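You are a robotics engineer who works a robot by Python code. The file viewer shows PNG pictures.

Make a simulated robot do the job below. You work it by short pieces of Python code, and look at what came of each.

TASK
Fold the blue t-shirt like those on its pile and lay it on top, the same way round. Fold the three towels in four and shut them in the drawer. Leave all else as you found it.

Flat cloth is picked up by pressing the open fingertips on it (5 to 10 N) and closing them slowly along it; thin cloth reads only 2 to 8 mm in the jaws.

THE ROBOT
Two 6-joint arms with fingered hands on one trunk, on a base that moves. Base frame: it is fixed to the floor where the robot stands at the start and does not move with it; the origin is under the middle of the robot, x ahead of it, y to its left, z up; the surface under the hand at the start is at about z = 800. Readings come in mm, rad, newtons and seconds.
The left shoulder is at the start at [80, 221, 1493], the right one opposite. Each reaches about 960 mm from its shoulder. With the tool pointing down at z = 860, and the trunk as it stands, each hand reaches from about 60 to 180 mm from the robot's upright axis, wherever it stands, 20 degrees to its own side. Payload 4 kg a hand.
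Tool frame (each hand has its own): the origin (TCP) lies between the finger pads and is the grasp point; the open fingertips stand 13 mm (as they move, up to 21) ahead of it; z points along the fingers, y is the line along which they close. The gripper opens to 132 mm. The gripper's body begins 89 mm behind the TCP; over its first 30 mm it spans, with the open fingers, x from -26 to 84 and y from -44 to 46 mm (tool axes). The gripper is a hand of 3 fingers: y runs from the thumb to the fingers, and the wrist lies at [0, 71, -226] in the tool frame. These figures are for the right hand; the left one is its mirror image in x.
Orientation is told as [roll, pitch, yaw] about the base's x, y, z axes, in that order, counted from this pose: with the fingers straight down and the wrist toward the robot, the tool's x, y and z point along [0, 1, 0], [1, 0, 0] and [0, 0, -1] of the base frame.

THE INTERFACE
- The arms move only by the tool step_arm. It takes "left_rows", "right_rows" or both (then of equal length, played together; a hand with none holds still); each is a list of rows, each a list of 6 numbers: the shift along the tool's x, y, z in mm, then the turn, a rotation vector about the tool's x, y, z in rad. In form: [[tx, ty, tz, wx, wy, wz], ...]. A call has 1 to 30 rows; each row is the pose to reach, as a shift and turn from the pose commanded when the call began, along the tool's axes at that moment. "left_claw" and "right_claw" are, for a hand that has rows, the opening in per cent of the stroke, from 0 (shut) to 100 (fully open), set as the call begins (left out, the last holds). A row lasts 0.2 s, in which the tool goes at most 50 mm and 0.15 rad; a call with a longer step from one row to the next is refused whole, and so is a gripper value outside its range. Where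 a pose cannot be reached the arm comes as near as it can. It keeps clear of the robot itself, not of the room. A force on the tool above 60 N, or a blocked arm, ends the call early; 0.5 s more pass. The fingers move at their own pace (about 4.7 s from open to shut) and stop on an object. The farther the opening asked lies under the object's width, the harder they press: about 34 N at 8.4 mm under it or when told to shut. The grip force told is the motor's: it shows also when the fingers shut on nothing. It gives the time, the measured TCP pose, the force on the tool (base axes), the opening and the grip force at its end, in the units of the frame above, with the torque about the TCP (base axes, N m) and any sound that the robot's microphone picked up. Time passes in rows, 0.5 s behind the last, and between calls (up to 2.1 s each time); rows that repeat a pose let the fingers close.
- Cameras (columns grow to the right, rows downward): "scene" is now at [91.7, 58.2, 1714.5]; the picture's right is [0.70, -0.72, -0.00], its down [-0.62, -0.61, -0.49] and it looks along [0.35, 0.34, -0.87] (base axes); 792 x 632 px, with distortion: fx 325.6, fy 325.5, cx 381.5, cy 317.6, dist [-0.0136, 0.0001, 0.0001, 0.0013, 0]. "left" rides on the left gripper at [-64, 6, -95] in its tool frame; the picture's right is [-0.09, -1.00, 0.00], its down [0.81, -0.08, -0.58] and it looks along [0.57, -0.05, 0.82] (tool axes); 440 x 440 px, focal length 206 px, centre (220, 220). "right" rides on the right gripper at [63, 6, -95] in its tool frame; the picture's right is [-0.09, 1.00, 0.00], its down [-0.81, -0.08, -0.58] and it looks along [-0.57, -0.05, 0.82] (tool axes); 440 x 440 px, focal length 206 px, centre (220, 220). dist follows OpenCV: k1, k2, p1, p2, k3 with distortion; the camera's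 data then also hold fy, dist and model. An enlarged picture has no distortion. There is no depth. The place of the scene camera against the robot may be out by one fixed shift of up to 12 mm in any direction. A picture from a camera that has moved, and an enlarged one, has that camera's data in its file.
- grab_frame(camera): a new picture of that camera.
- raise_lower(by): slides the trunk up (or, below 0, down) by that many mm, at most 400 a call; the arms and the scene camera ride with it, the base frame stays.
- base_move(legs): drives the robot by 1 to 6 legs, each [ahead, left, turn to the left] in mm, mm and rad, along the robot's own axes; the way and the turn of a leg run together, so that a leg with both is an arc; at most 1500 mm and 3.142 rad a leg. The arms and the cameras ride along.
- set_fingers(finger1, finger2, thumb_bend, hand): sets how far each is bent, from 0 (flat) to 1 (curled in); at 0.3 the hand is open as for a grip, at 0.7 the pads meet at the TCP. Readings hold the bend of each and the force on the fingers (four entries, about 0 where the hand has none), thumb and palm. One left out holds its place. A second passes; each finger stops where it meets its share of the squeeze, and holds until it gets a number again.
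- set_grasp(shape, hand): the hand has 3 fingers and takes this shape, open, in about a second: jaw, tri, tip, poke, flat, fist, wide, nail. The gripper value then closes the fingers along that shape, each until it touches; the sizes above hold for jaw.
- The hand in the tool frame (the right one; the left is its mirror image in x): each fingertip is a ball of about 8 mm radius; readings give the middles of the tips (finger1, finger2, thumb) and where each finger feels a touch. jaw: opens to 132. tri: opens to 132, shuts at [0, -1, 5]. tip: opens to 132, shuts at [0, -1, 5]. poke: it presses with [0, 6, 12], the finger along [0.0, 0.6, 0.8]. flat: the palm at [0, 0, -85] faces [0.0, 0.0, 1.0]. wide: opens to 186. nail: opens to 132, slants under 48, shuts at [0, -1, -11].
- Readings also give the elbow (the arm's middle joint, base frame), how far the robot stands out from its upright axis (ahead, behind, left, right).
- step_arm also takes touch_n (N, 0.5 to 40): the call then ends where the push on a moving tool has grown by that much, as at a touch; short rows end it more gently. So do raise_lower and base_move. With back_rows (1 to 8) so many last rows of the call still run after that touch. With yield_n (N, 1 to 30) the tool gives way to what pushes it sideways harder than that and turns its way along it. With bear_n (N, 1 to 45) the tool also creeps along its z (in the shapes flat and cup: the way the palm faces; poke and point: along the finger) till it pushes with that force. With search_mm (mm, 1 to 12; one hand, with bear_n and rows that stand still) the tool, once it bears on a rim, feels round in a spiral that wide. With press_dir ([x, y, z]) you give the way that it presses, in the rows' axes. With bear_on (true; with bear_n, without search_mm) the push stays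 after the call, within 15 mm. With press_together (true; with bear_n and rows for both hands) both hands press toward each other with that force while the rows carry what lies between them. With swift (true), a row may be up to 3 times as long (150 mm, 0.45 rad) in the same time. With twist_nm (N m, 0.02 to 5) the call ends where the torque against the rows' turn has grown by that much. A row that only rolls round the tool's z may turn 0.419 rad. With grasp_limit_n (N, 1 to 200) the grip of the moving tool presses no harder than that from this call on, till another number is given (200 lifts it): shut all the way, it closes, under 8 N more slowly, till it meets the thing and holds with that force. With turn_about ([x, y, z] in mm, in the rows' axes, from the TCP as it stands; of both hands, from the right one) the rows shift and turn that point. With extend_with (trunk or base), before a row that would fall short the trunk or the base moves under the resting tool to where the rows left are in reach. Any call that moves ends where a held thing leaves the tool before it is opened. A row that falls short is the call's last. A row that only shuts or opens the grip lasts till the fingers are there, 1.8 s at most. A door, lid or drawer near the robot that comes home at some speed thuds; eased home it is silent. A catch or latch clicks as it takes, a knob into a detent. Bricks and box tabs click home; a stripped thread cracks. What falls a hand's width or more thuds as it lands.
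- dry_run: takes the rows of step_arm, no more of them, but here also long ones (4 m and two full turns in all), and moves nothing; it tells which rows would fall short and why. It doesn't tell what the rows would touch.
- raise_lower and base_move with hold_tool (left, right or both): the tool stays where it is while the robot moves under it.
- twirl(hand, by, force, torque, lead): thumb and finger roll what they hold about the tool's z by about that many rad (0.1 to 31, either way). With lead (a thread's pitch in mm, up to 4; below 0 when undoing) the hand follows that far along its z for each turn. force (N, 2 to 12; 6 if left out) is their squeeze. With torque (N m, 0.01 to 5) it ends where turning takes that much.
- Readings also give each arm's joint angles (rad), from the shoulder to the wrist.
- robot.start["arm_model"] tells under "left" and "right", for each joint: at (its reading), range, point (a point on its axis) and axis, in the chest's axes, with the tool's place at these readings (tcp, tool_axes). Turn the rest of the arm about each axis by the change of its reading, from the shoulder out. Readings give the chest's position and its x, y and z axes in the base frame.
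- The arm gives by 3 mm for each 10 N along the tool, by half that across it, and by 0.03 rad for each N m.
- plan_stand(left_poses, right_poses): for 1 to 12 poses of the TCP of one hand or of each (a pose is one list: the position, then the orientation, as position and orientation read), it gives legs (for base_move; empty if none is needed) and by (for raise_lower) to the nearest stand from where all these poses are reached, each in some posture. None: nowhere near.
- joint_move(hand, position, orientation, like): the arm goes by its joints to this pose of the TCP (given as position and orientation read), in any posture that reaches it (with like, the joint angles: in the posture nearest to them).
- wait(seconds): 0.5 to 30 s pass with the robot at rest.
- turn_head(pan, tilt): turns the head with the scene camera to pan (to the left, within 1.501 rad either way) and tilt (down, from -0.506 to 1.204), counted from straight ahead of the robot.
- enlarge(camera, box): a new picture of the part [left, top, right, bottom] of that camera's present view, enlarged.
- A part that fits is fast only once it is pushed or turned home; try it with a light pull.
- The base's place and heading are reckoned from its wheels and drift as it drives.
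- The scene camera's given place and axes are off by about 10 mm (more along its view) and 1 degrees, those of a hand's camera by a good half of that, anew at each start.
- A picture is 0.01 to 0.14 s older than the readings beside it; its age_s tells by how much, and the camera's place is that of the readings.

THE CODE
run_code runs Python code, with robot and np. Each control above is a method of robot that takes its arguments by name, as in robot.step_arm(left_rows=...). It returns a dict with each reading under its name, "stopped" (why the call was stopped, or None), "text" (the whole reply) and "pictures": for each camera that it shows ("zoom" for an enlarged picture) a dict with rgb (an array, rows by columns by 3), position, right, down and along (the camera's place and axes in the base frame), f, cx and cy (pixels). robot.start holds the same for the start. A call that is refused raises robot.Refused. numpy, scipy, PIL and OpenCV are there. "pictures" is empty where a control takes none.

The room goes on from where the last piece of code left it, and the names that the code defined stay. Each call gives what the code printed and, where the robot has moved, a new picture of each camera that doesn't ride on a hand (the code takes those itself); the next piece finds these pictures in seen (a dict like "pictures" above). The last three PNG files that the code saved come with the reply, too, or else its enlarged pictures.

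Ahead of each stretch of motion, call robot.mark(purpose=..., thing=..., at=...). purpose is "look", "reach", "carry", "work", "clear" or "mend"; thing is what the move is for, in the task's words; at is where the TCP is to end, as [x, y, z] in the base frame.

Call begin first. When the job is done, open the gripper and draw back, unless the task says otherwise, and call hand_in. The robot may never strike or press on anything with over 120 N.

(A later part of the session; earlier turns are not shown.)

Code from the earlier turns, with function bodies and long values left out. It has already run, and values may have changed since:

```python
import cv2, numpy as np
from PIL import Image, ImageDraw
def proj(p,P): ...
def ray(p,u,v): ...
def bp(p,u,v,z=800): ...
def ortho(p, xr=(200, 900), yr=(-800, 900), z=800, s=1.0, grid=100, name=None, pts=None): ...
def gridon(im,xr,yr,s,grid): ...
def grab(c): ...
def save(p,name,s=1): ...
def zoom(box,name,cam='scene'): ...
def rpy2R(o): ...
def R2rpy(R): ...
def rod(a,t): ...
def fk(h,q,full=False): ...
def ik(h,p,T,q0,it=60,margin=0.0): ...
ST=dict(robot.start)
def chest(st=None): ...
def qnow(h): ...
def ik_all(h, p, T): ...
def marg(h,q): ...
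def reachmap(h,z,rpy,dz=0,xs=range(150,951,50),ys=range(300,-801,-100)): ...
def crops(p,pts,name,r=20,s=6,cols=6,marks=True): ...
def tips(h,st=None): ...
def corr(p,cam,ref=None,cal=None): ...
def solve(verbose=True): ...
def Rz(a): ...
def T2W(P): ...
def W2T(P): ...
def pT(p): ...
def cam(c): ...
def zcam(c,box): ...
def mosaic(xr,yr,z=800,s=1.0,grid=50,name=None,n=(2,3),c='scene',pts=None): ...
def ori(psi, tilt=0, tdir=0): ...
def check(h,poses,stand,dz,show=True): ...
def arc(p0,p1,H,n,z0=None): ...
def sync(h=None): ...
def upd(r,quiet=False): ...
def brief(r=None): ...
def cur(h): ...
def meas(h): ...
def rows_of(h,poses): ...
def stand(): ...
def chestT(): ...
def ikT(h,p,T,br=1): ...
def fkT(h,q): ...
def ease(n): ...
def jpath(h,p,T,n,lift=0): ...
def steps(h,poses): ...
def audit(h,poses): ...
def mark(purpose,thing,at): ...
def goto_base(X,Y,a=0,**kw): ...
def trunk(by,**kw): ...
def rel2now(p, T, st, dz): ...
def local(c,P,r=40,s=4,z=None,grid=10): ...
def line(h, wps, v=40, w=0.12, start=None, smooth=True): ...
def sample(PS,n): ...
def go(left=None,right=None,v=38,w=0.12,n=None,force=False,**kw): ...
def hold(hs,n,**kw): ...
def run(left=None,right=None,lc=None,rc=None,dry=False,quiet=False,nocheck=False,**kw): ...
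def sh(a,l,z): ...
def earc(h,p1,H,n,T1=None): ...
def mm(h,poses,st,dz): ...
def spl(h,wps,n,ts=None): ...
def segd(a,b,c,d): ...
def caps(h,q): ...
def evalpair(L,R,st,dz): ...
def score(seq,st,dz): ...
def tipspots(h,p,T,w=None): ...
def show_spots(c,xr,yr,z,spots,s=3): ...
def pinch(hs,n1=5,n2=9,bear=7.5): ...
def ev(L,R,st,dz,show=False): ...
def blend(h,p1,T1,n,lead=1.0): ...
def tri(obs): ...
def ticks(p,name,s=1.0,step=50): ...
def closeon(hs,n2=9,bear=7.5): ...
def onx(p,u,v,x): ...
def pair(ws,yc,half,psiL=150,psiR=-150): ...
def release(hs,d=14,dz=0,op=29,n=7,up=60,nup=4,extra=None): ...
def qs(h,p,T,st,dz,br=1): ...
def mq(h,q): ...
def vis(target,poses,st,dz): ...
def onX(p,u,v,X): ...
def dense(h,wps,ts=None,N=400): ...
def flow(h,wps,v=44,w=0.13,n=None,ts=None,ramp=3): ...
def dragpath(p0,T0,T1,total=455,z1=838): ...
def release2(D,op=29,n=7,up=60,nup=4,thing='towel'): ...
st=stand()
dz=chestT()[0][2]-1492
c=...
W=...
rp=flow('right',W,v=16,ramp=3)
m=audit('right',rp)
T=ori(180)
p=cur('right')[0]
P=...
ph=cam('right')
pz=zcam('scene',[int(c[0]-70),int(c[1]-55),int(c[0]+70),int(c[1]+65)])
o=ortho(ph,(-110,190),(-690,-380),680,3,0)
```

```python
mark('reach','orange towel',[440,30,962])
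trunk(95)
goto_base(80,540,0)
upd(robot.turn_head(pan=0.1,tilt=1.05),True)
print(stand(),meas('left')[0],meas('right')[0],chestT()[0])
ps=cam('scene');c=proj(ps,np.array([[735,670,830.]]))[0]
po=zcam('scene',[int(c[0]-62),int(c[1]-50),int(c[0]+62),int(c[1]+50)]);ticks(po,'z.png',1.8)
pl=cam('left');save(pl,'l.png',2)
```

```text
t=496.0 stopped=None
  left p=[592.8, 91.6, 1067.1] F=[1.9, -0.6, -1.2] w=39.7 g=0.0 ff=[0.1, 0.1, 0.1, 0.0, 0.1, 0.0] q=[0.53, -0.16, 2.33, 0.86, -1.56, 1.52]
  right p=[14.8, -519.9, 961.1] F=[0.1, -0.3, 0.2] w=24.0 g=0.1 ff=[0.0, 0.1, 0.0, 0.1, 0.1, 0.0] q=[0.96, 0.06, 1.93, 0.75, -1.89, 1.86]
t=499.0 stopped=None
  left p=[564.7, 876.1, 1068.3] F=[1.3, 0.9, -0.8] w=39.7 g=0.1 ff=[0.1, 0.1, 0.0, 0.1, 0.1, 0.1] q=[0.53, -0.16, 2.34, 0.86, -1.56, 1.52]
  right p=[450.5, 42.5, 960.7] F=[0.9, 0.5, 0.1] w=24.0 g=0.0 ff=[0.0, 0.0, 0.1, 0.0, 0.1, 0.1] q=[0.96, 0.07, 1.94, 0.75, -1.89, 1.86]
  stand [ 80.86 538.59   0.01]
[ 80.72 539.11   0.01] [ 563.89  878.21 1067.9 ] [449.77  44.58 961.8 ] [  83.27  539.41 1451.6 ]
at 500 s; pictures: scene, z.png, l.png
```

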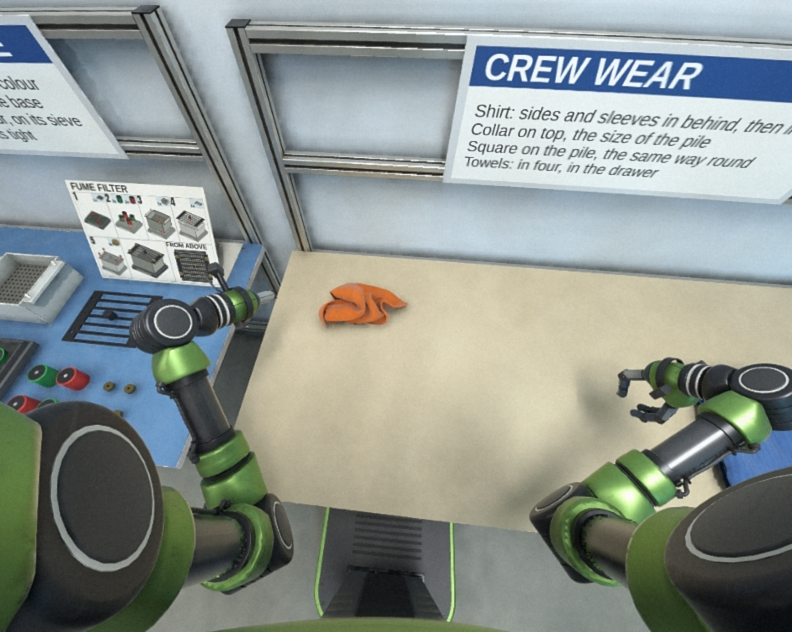

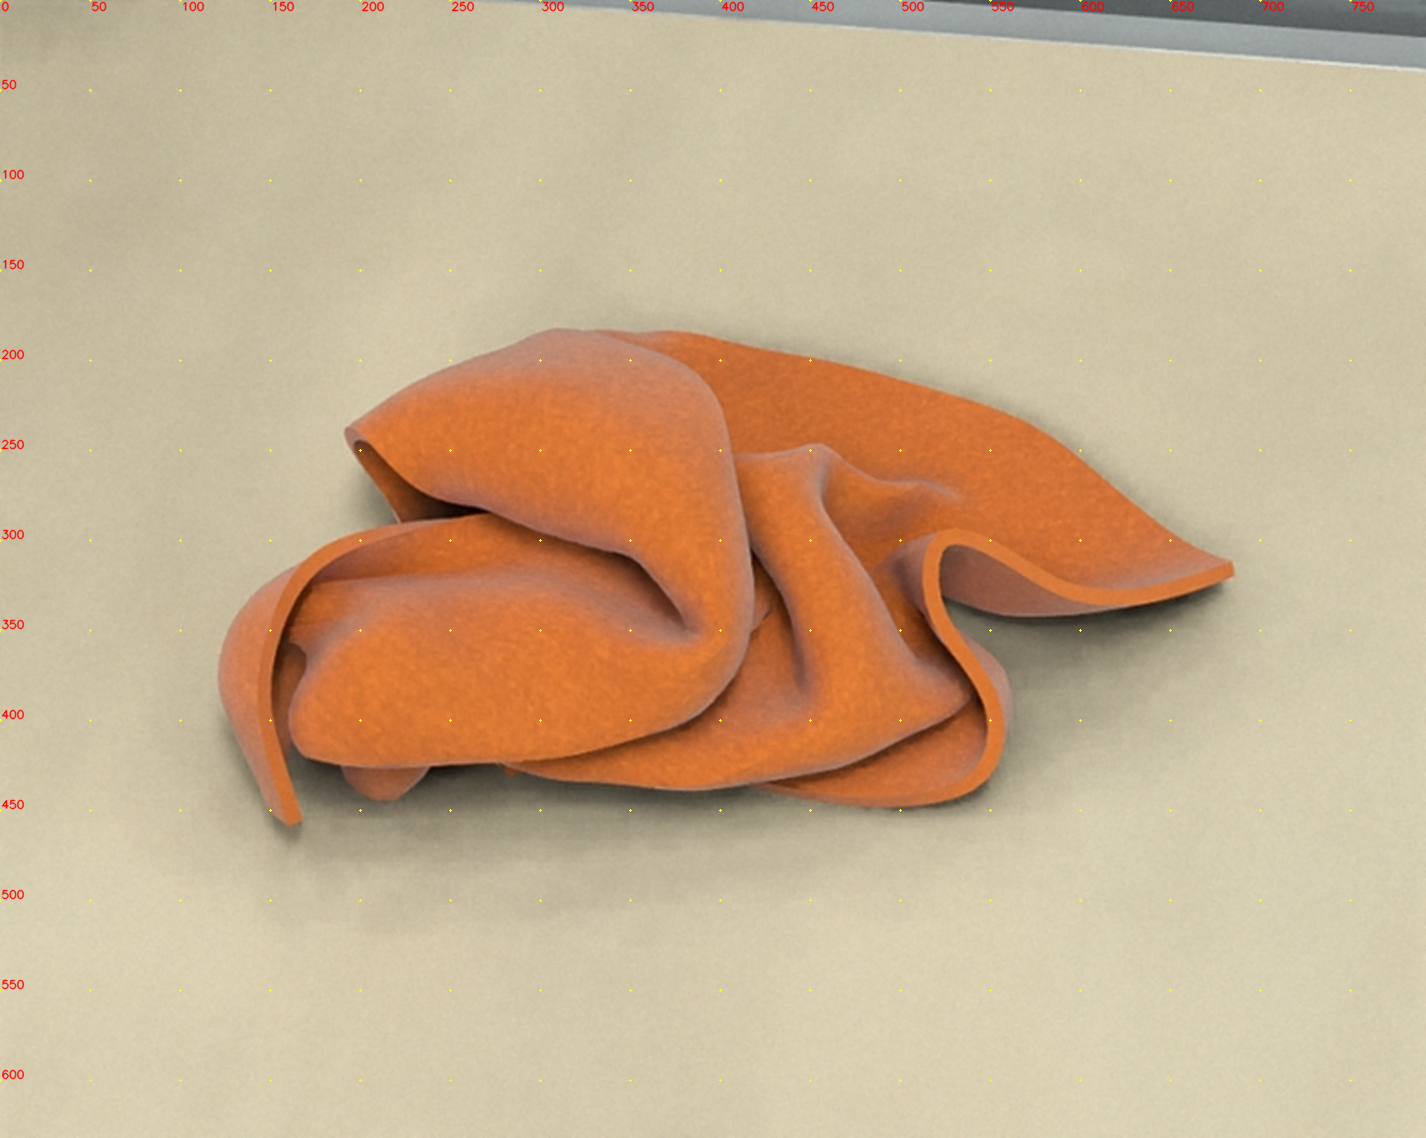

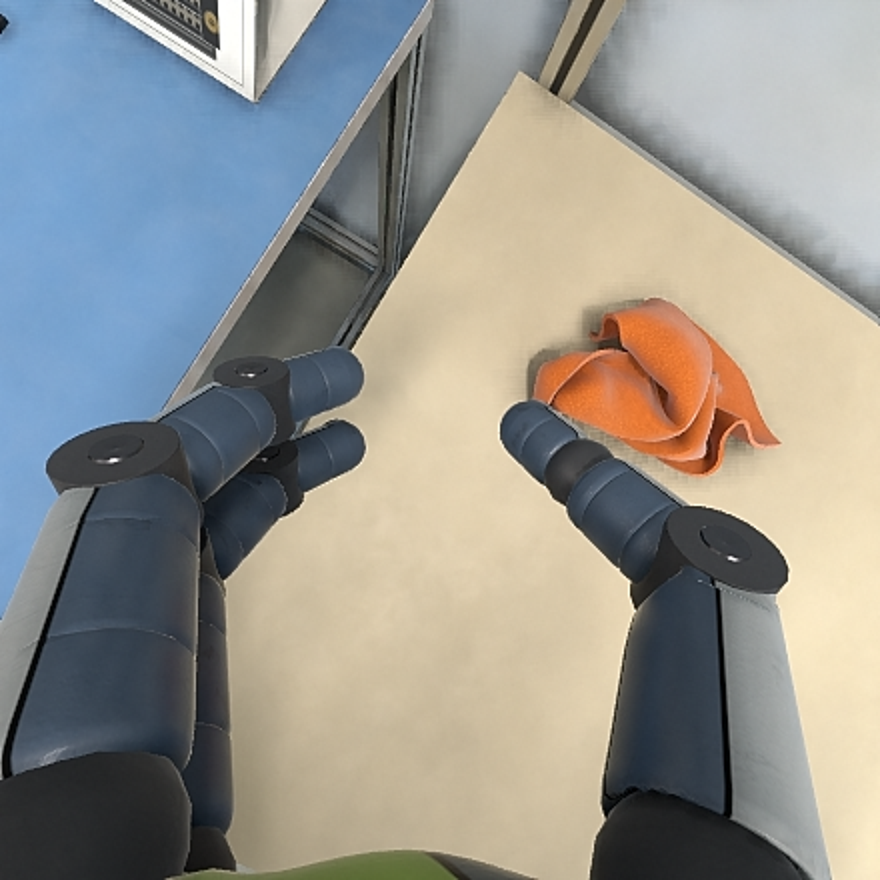

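```python
plo2=zcam('left',[255,125,395,265]);ticks(plo2,'l.png',2.6)
print('O1',bp(po,683,316,828),'O2',bp(po,162,456,832),'loop',bp(po,528,298,858),'wall',bp(po,148,385,882),'fold',bp(po,196,241,875))
```

```text
O1 [750.74 532.87 828.  ] O2 [647.86 769.01 832.  ] loop [734.04 606.51 858.  ] wall [655.7  768.75 882.  ] fold [740.41 763.6  875.  ]
at 500 s; pictures: l.png
```

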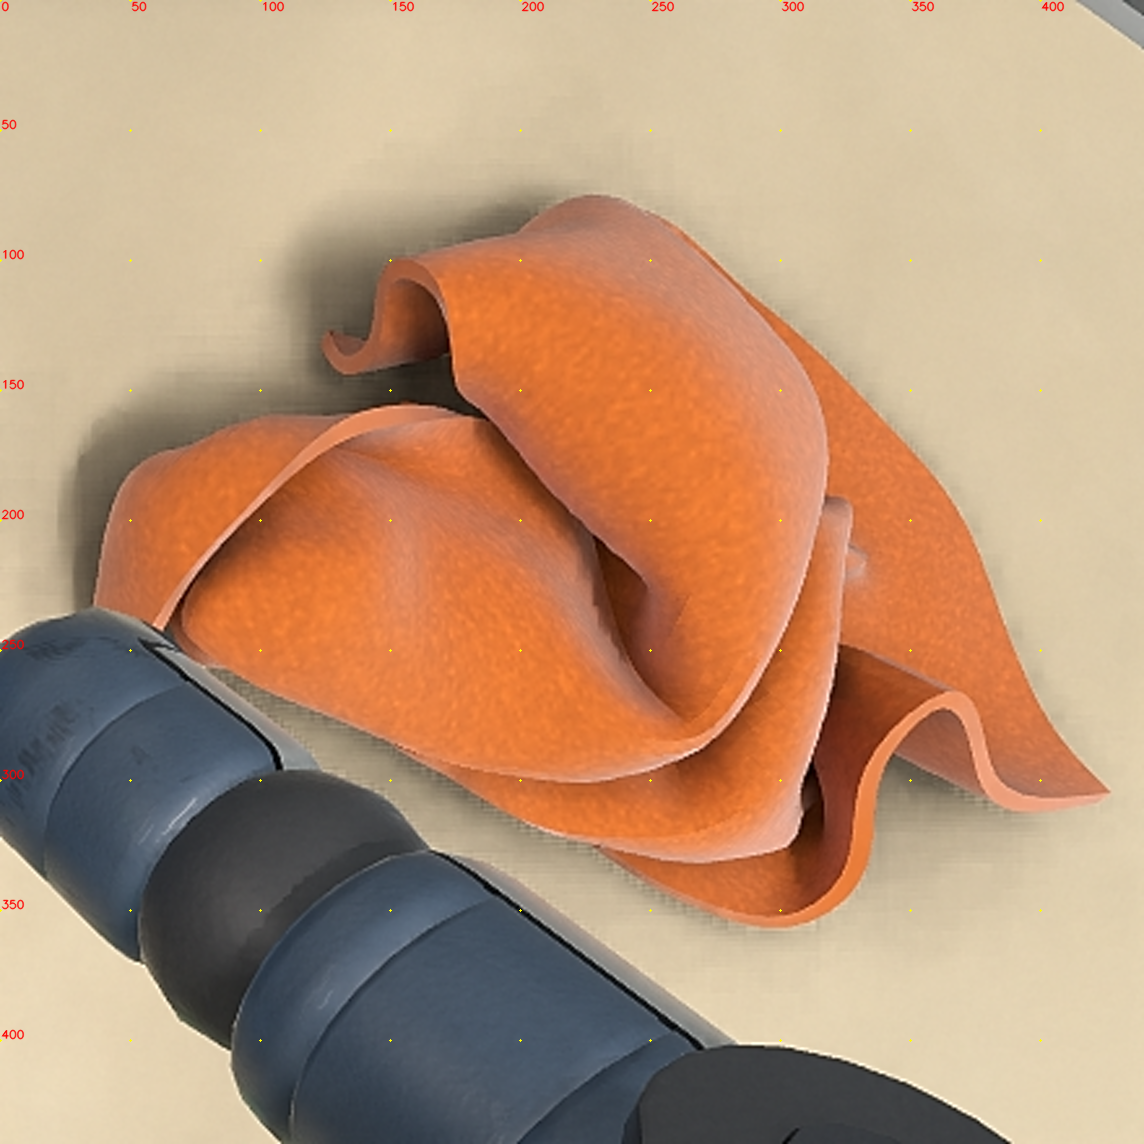

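```python
st=stand();dz=chestT()[0][2]-1492;print(dz)
TL=ori(105,55,15);GLo=np.array([665,774,840.]);TR=ori(-145);GRo=np.array([742,558,826.])
print(ev((GLo,TL),(GRo,TR),st,dz,True))
lp=flow('left',[([575,790,950],ori(108,48,14)),(GLo-TL[:,2]*55,TL)],v=34)
rp=flow('right',[([620,330,945],ori(-146)),(GRo+[0,0,58],TR)],v=44)
n=max(len(lp),len(rp))
lp=flow('left',[([575,790,950],ori(108,48,14)),(GLo-TL[:,2]*55,TL)],n=n)
ml,mr=audit('left',lp),audit('right',rp)
if min(ml,mr)>0.03:
    mark('reach','orange towel',GRo+[0,0,58])
    run(lp,rp,lc=20,rc=33)
    pl=cam('left');pr=cam('right');ticks(pl,'l.png',2);ticks(pr,'r.png',2)
    ps=cam('scene');c=proj(ps,np.array([[710,670,840.]]))[0]
    po=zcam('scene',[int(c[0]-72),int(c[1]-58),int(c[0]+72),int(c[1]+58)]);ticks(po,'z.png',1.6)
```

```text
-40.40000000000009
[ 0.11 -0.13  1.5   1.09 -0.66  0.69] [-0.36  0.57  0.8   0.24 -0.7   2.76]
(0.15, 152)
left n 17 steps [16.82  0.03] min margin 0.24 at 0 min z 872 elbow z 1076
right n 17 steps [41.42  0.  ] min margin 0.14 at 0 min z 884 elbow z 1076
t=505.1 stopped=None
  left p=[622.1, 764.5, 871.4] F=[1.8, 1.3, -1.2] w=26.2 g=0.0 ff=[0.0, 0.1, 0.0, 0.1, 0.0, 0.0] q=[0.08, -0.29, 1.74, 0.99, -0.67, 0.83]
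  right p=[741.8, 559.2, 884.3] F=[0.2, -0.3, 0.4] w=42.6 g=0.0 ff=[0.0, 0.0, 0.0, 0.0, 0.1, 0.0] q=[-0.36, 0.5, 1.1, 0.19, -0.92, 2.84]
  TEXT: left joints allow a turn about the tool's z of: [5.061, -0.524] | right joints allow a turn about the tool's z of: [0.0, -1.396]
at 505 s; pictures: scene, l.png, r.png, z.png
```

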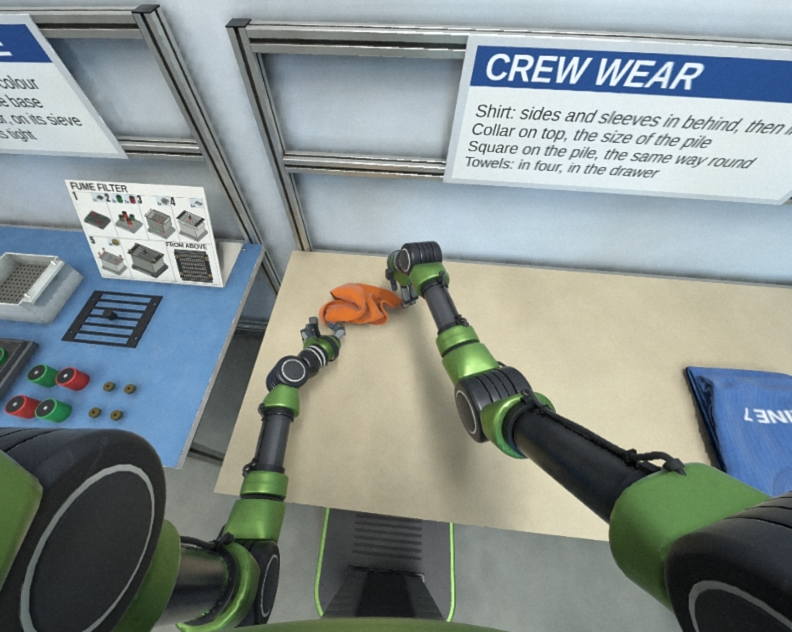

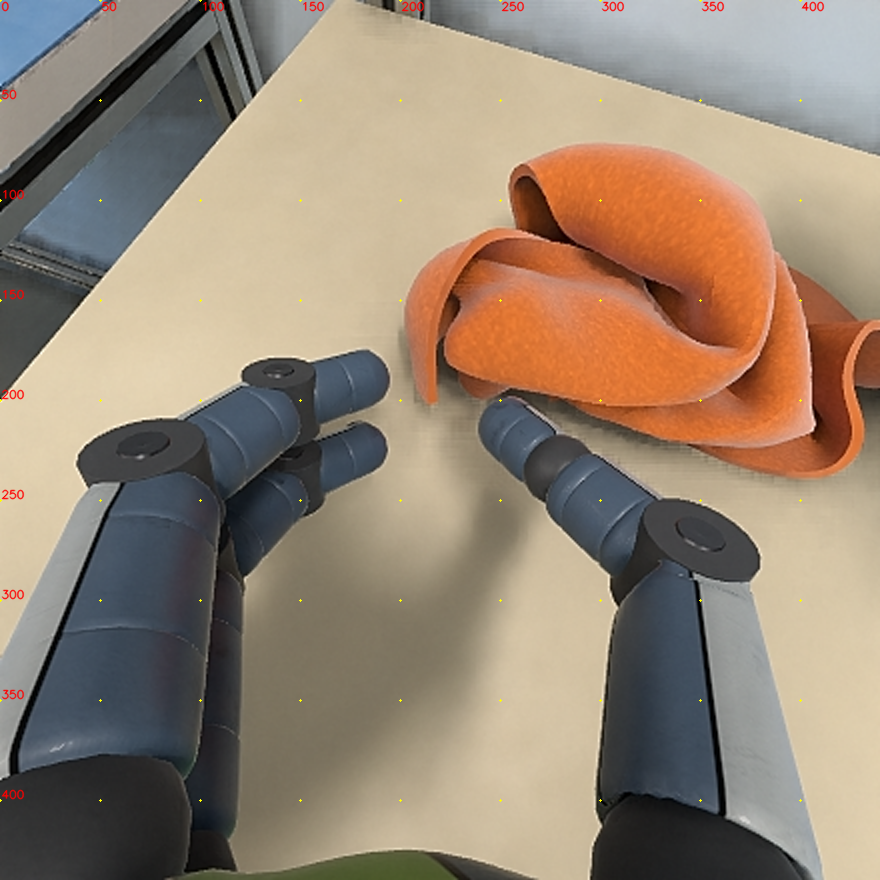

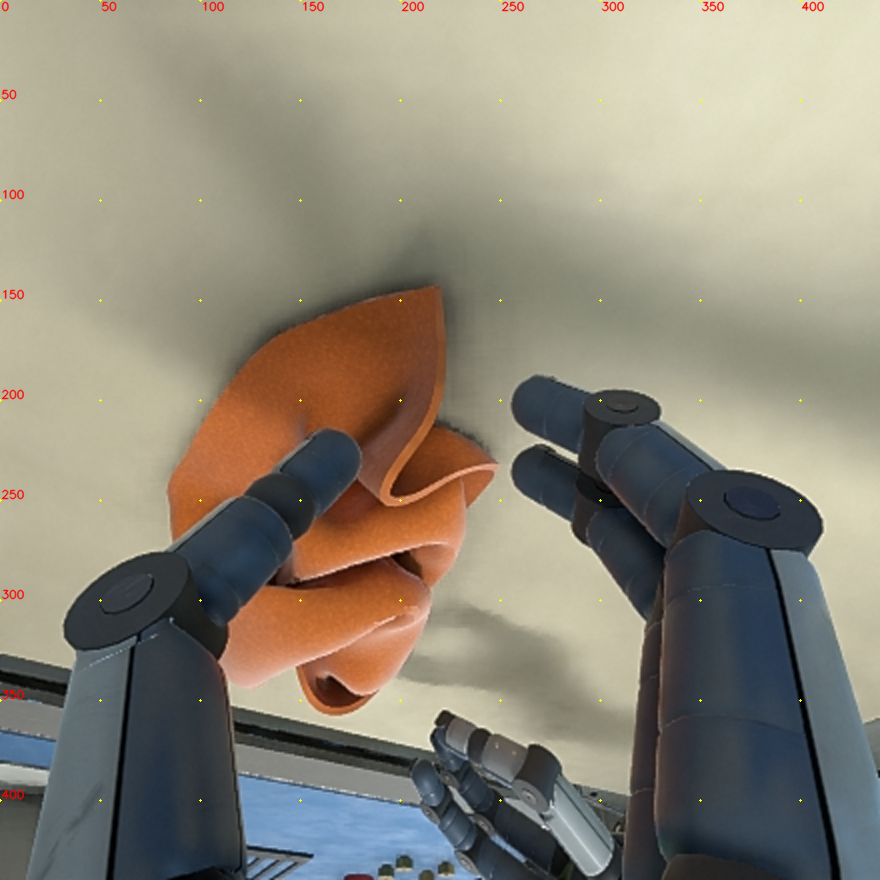

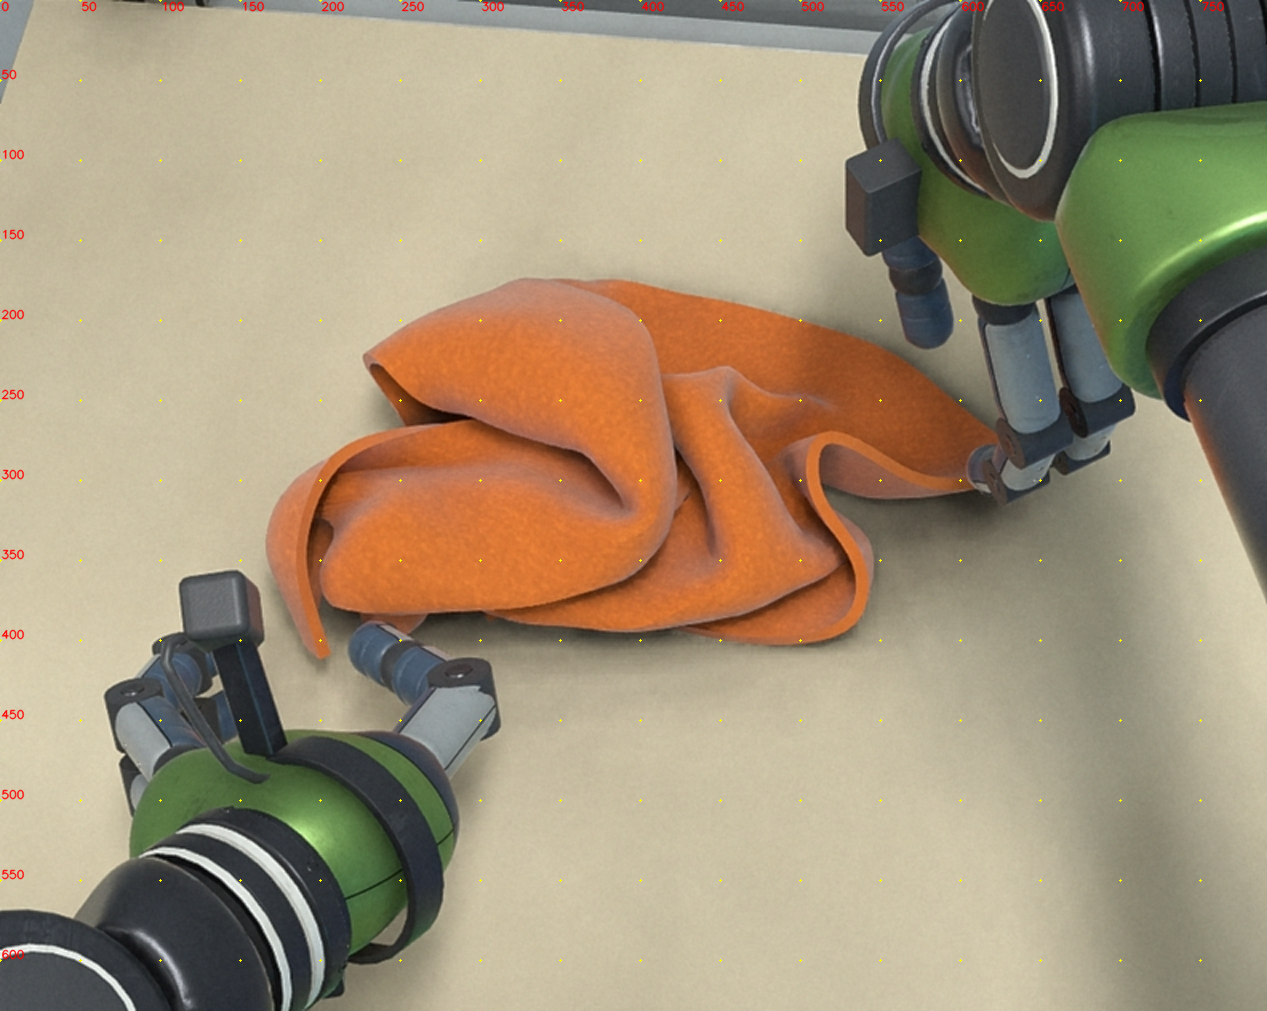

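```python
print('O2',tri([(po,(201,409)),(pl,(216,201))]))
print('lump tip',tri([(po,(201,366)),(pl,(223,172)),(plo2,(71,242))]))
print('lump near',tri([(po,(215,381)),(pl,(232,186)),(plo2,(80,254))]))
print('wall top',tri([(po,(215,283)),(pl,(243,119)),(plo2,(128,168))]))
print('wall bulge',tri([(po,(166,335)),(pl,(203,160)),(plo2,(47,187))]))
print('O1',tri([(pr,(219,143)),(plo2,(425,305))]))
print('loop',tri([(pr,(194,251)),(plo2,(366,268)),(po,(520,274))]))
print('edge',tri([(pr,(218,195)),(plo2,(390,309))]))
print('far edge',bp(pr,138,167,804),bp(pr,175,153,808))
pz=zcam('left',[170,110,290,230]);ticks(pz,'l.png',2)
for nm,p,T,h,pic in[('L',GLo,TL,'left',pl),('R',GRo,TR,'right',pr)]: print(nm,tipspots(h,p,T),proj(pic,tipspots(h,p,T)))
```

```text
O2 (array([656.28, 774.15, 815.2 ]), [1.1, 1.1])
lump tip (array([663.67, 772.79, 846.6 ]), [3.5, 1.9, 3.7])
lump near (array([660.07, 763.89, 840.08]), [1.7, 1.0, 1.2])
wall top (array([708.17, 770.46, 859.88]), [3.2, 3.3, 1.7])
wall bulge (array([686.68, 796.54, 830.68]), [6.0, 5.3, 0.7])
O1 (array([753.71, 533.35, 821.09]), [1.4, 1.4])
loop (array([735.71, 607.93, 853.95]), [2.0, 2.2, 2.9])
edge (array([734.84, 565.62, 831.21]), [2.9, 2.9])
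far edge [804.12 589.65 804.  ] [780.65 561.31 808.  ]
L [[670.   797.08 846.36]
 [656.3  793.51 826.84]
 [673.66 753.03 838.8 ]] [[196.66 157.5 ]
 [195.55 186.55]
 [251.1  177.1 ]]
R [[723.69 530.28 820.4 ]
 [710.63 550.32 820.9 ]
 [766.75 576.18 821.7 ]] [[256.83 158.92]
 [255.87 187.51]
 [181.01 182.54]]
at 505 s; pictures: l.png
```

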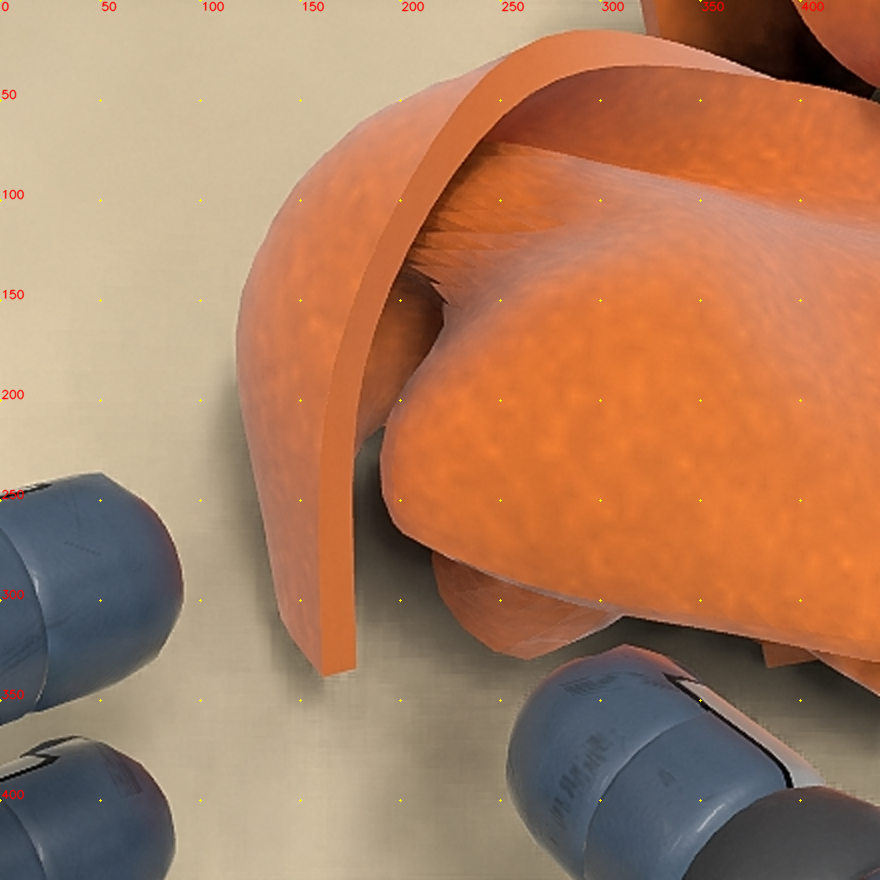

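```python
GLo=np.array([662.5,775.5,830.]);GRo=np.array([748,562,817.5])
lp=flow('left',[(GLo-TL[:,2]*28,TL),(GLo,TL)],n=6,ramp=2);rp=flow('right',[(GRo+[0,0,35],TR),(GRo,TR)],n=6,ramp=2)
mark('reach','orange towel',GRo)
run(lp,rp)
a=cam('left')['rgb'];b=cam('right')['rgb']
Image.fromarray(np.hstack([a,b])).resize((1584,792),Image.LANCZOS).save('h.png')
```

```text
t=506.8 stopped=None
  left p=[663.0, 777.3, 829.9] F=[1.6, 1.3, -0.9] w=26.2 g=0.0 ff=[0.0, 0.0, 0.1, 0.1, 0.0, 0.0] q=[0.11, -0.15, 1.49, 1.12, -0.65, 0.65]
  right p=[748.9, 562.8, 817.9] F=[0.6, 0.2, 1.5] w=42.6 g=0.1 ff=[0.0, 0.1, 0.0, 0.1, 0.1, 0.0] q=[-0.36, 0.58, 0.76, 0.24, -0.67, 2.77]
  TEXT: left joints allow a turn about the tool's z of: [4.887, -0.698] | right joints allow a turn about the tool's z of: [0.0, -0.698]
at 507 s; pictures: scene, h.png
```

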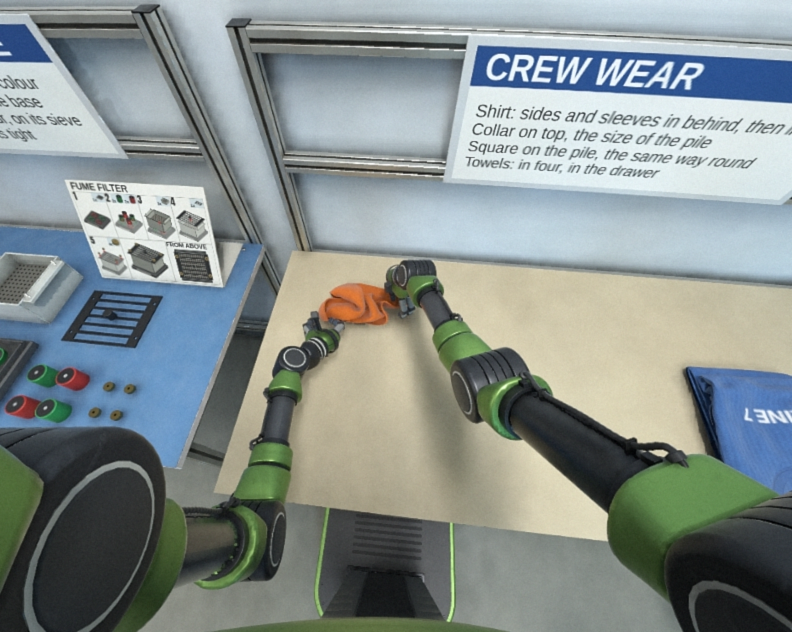

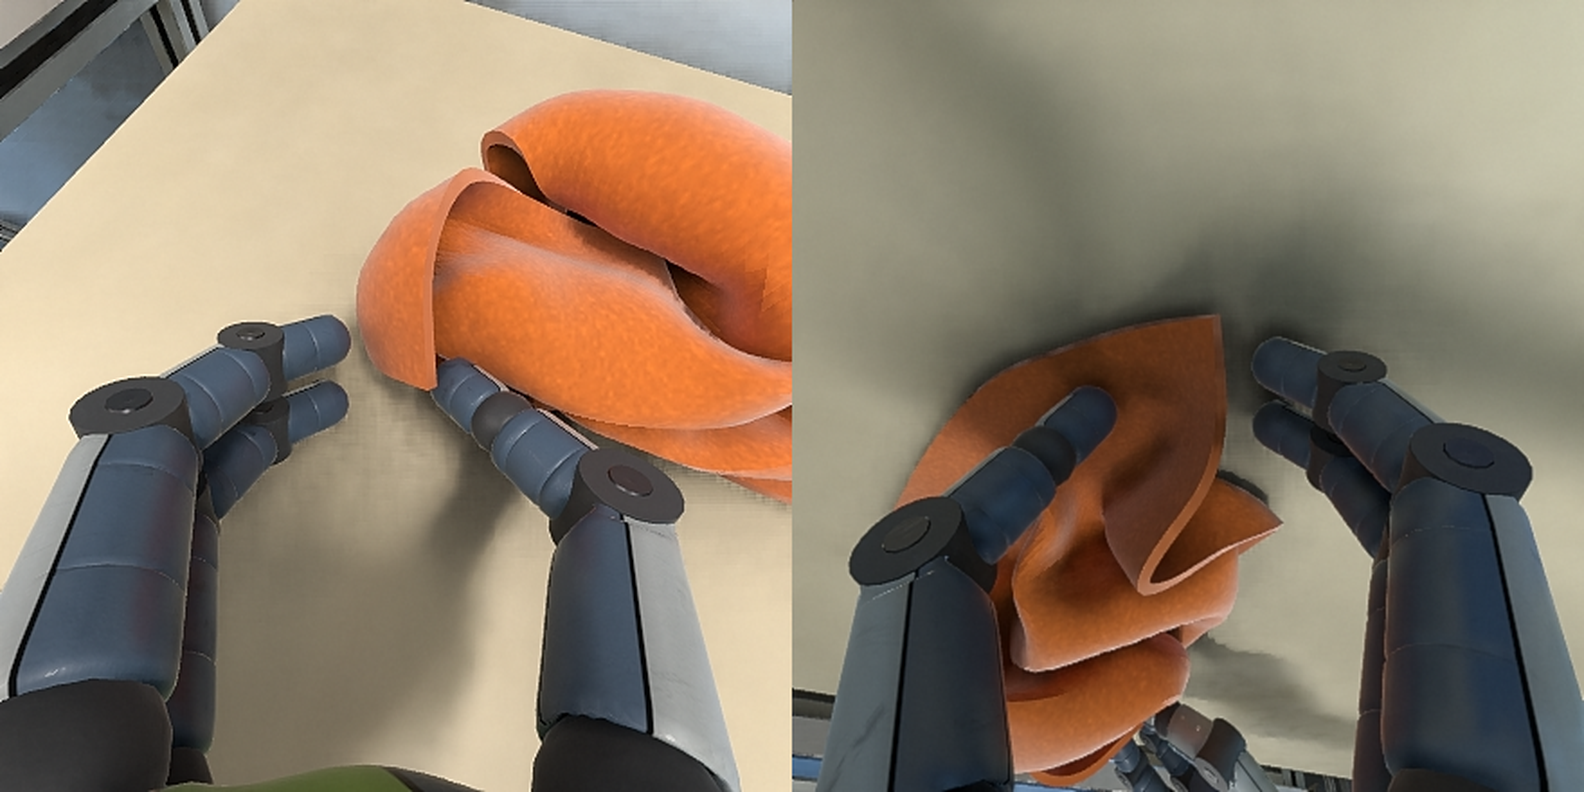

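```python
ps=cam('scene');c=proj(ps,np.array([[670,775,835.]]))[0]
po=zcam('scene',[int(c[0]-25),int(c[1]-22),int(c[0]+25),int(c[1]+18)]);ticks(po,'z.png',1.3)
pl=zcam('left',[170,110,290,250]);ticks(pl,'l.png',2)
pr=zcam('right',[130,370,250,440]);ticks(pr,'r.png',2)
print(tipspots('left',*meas('left')))
```

```text
[[667.95 800.44 836.17]
 [654.24 796.76 816.69]
 [671.76 756.37 828.76]]
at 507 s; pictures: z.png, l.png, r.png
```

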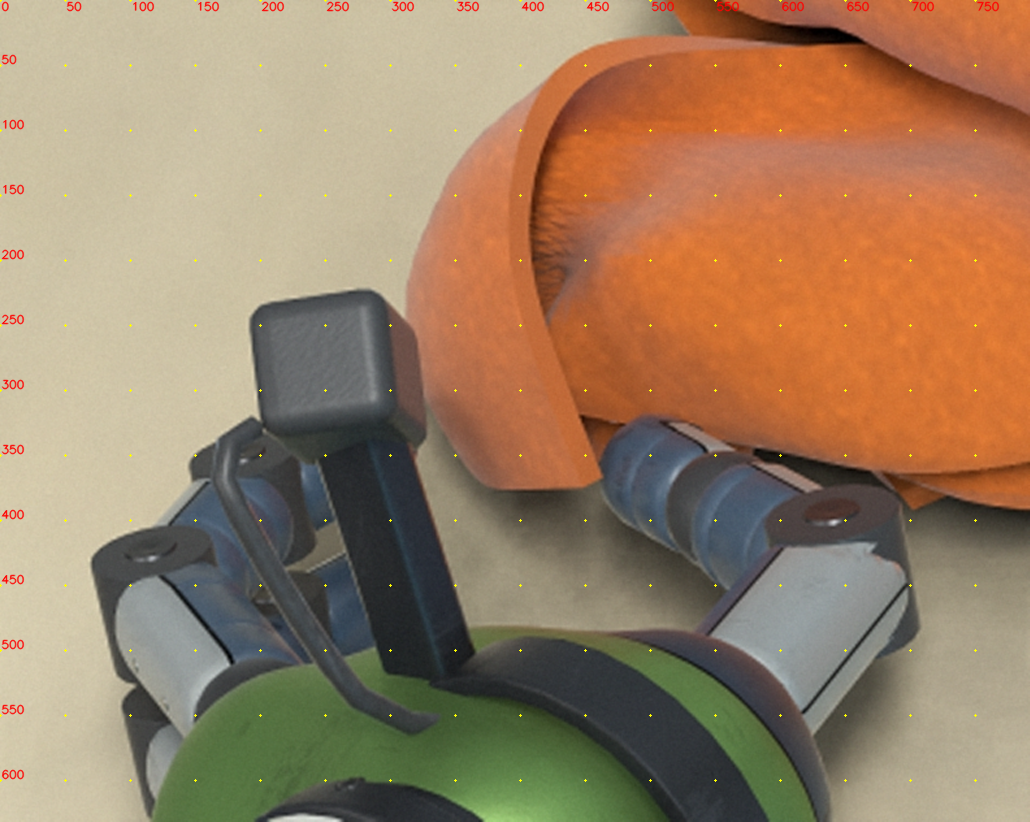

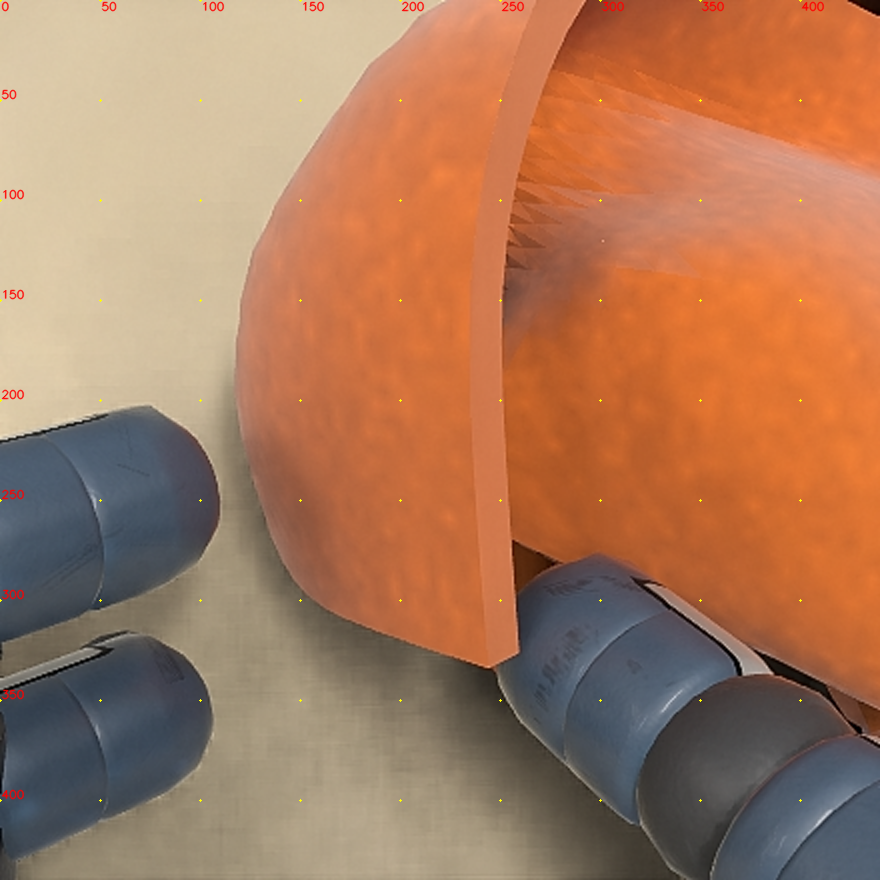

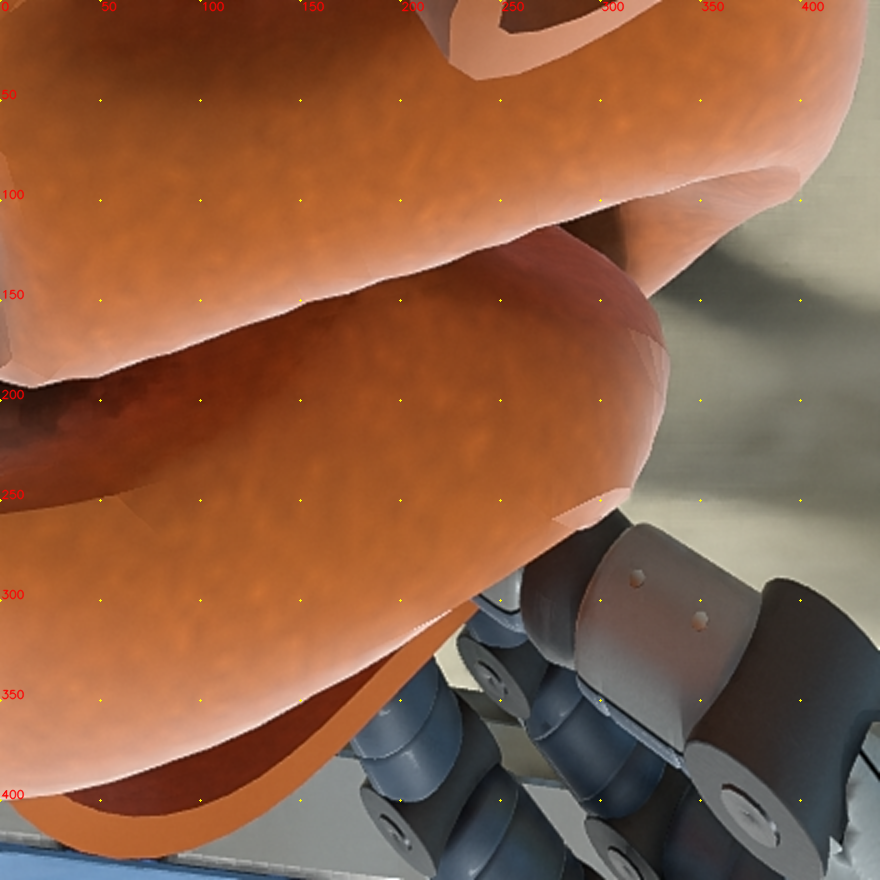

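```python
pL,_=cur('left');pR,_=cur('right')
lp=[(pL+np.array([8,4,7])*t,TL) for t in(0.4,0.75,1,1,1,1,1,1,1)]
rp=[(pR+[0,0,-1],TR)]*9
run(lp,rp,lc=0,rc=0,nocheck=True)
print(ST['left_fingertips'],ST['right_fingertips'])
a=cam('left')['rgb'];b=cam('right')['rgb']
Image.fromarray(np.hstack([a,b])).resize((1584,792),Image.LANCZOS).save('h.png')
```

```text
t=509.7 stopped=None
  left p=[671.0, 781.1, 837.2] F=[2.2, 1.3, -1.6] w=0.0 g=34.7 ff=[0.0, 0.0, 0.0, 0.0, 0.0, 0.0] q=[0.12, -0.13, 1.5, 1.1, -0.66, 0.68]
  right p=[748.4, 562.2, 817.1] F=[0.3, -0.9, 3.4] w=1.0 g=34.1 ff=[0.0, 0.1, 0.0, 0.1, 0.0, 0.0] q=[-0.36, 0.58, 0.76, 0.24, -0.67, 2.76]
  TEXT: left joints allow a turn about the tool's z of: [4.887, -0.698] | right joints allow a turn about the tool's z of: [0.0, -0.698]
[[-11.7, 4.6, 6.2], [12.5, -4.3, 1.7], [0.0, 3.7, 1.5]] [[11.1, 6.2, 4.8], [-12.1, 5.5, 6.3], [-0.4, -10.0, 3.1]]
at 510 s; pictures: scene, h.png
```

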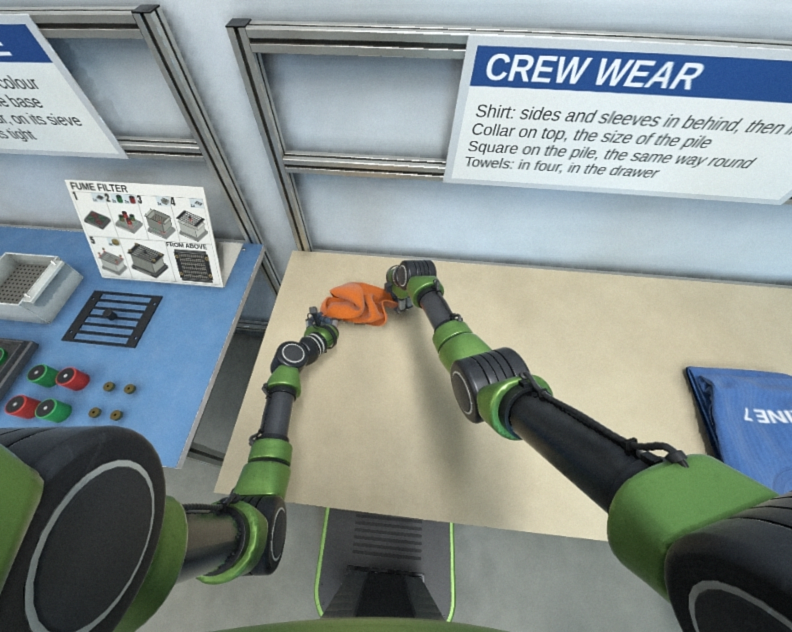

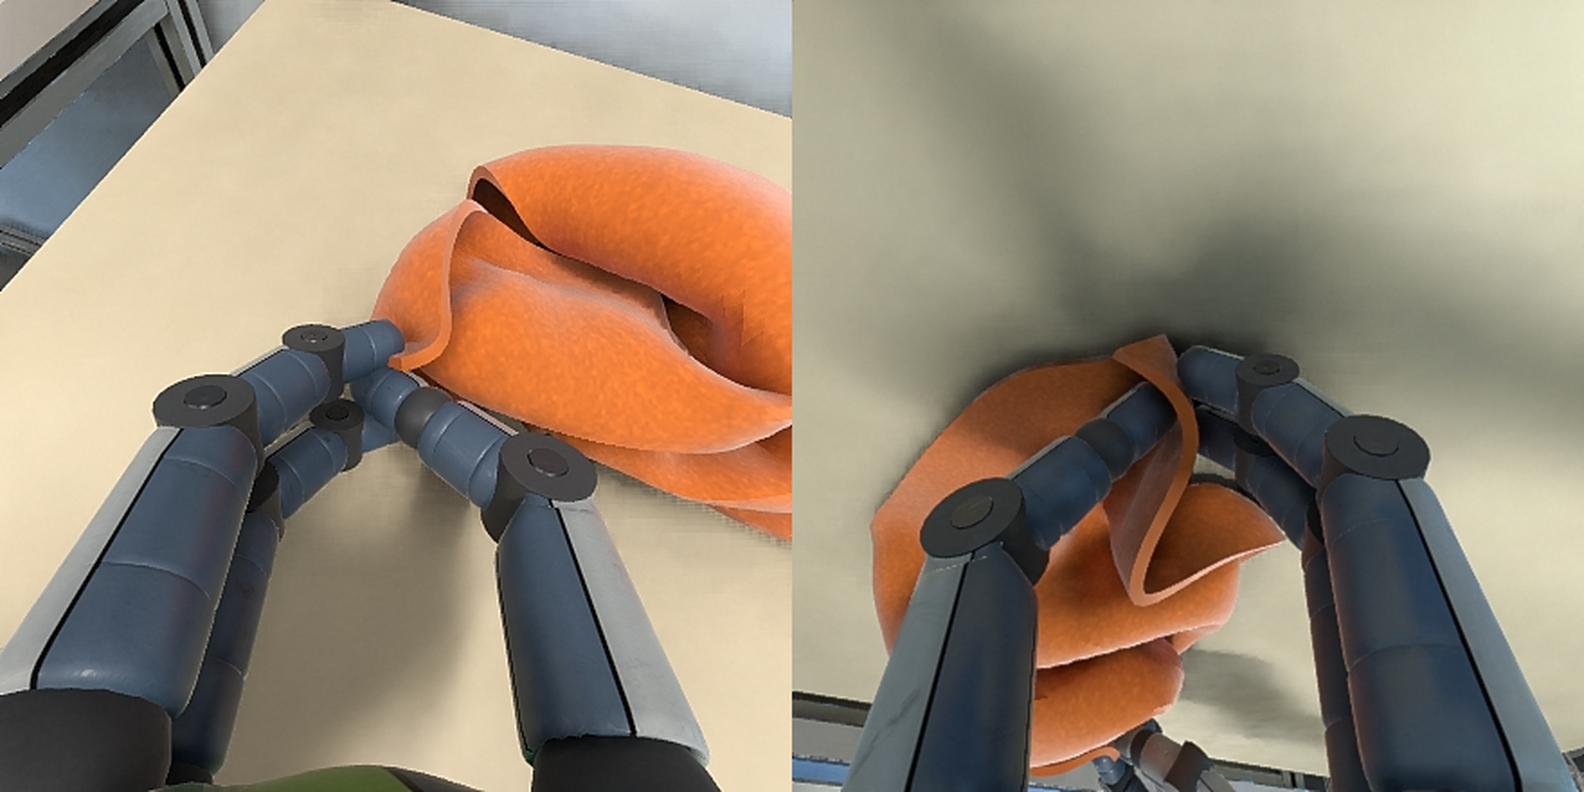

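```python
WL=[([668,783,900],TL),([560,690,1075],ori(105,42,0))]
WR=[([735,555,885],TR),([560,430,1075],ori(-145,5,0))]
rp=flow('right',WR,v=24);lp=flow('left',WL,n=len(rp))
ml,mr=audit('left',lp),audit('right',rp)
if min(ml,mr)>0.02:
    mark('work','orange towel',WR[-1][0])
    run(lp,rp)
    ps=zcam('scene',[270,200,510,400]);save(ps,'z.png',1.4)
    a=cam('left')['rgb'];b=cam('right')['rgb']
    Image.fromarray(np.hstack([a,b])).resize((1584,792),Image.LANCZOS).save('h.png')
```

```text
left n 18 steps [19.29  0.03] min margin 0.14 at 17 min z 842 elbow z 1075
right n 18 steps [23.67  0.01] min margin 0.13 at 9 min z 822 elbow z 1079
t=513.8 stopped=None
  left p=[560.4, 692.1, 1074.8] F=[1.6, 1.0, -1.3] w=0.0 g=34.1 ff=[0.0, 0.0, 0.0, 0.0, 0.0, 0.0] q=[-0.02, -0.3, 2.43, 0.7, -1.26, 1.66]
  right p=[560.2, 431.0, 1075.3] F=[0.6, 0.6, -0.2] w=0.6 g=34.2 ff=[0.0, 0.1, 0.1, 0.0, 0.1, 0.0] q=[-0.21, 0.06, 2.31, 0.23, -1.62, 2.83]
  TEXT: left joints allow a turn about the tool's z of: [1.047, -0.873] | right joints allow a turn about the tool's z of: [0.175, -0.873]
at 515 s; pictures: scene, z.png, h.png
```

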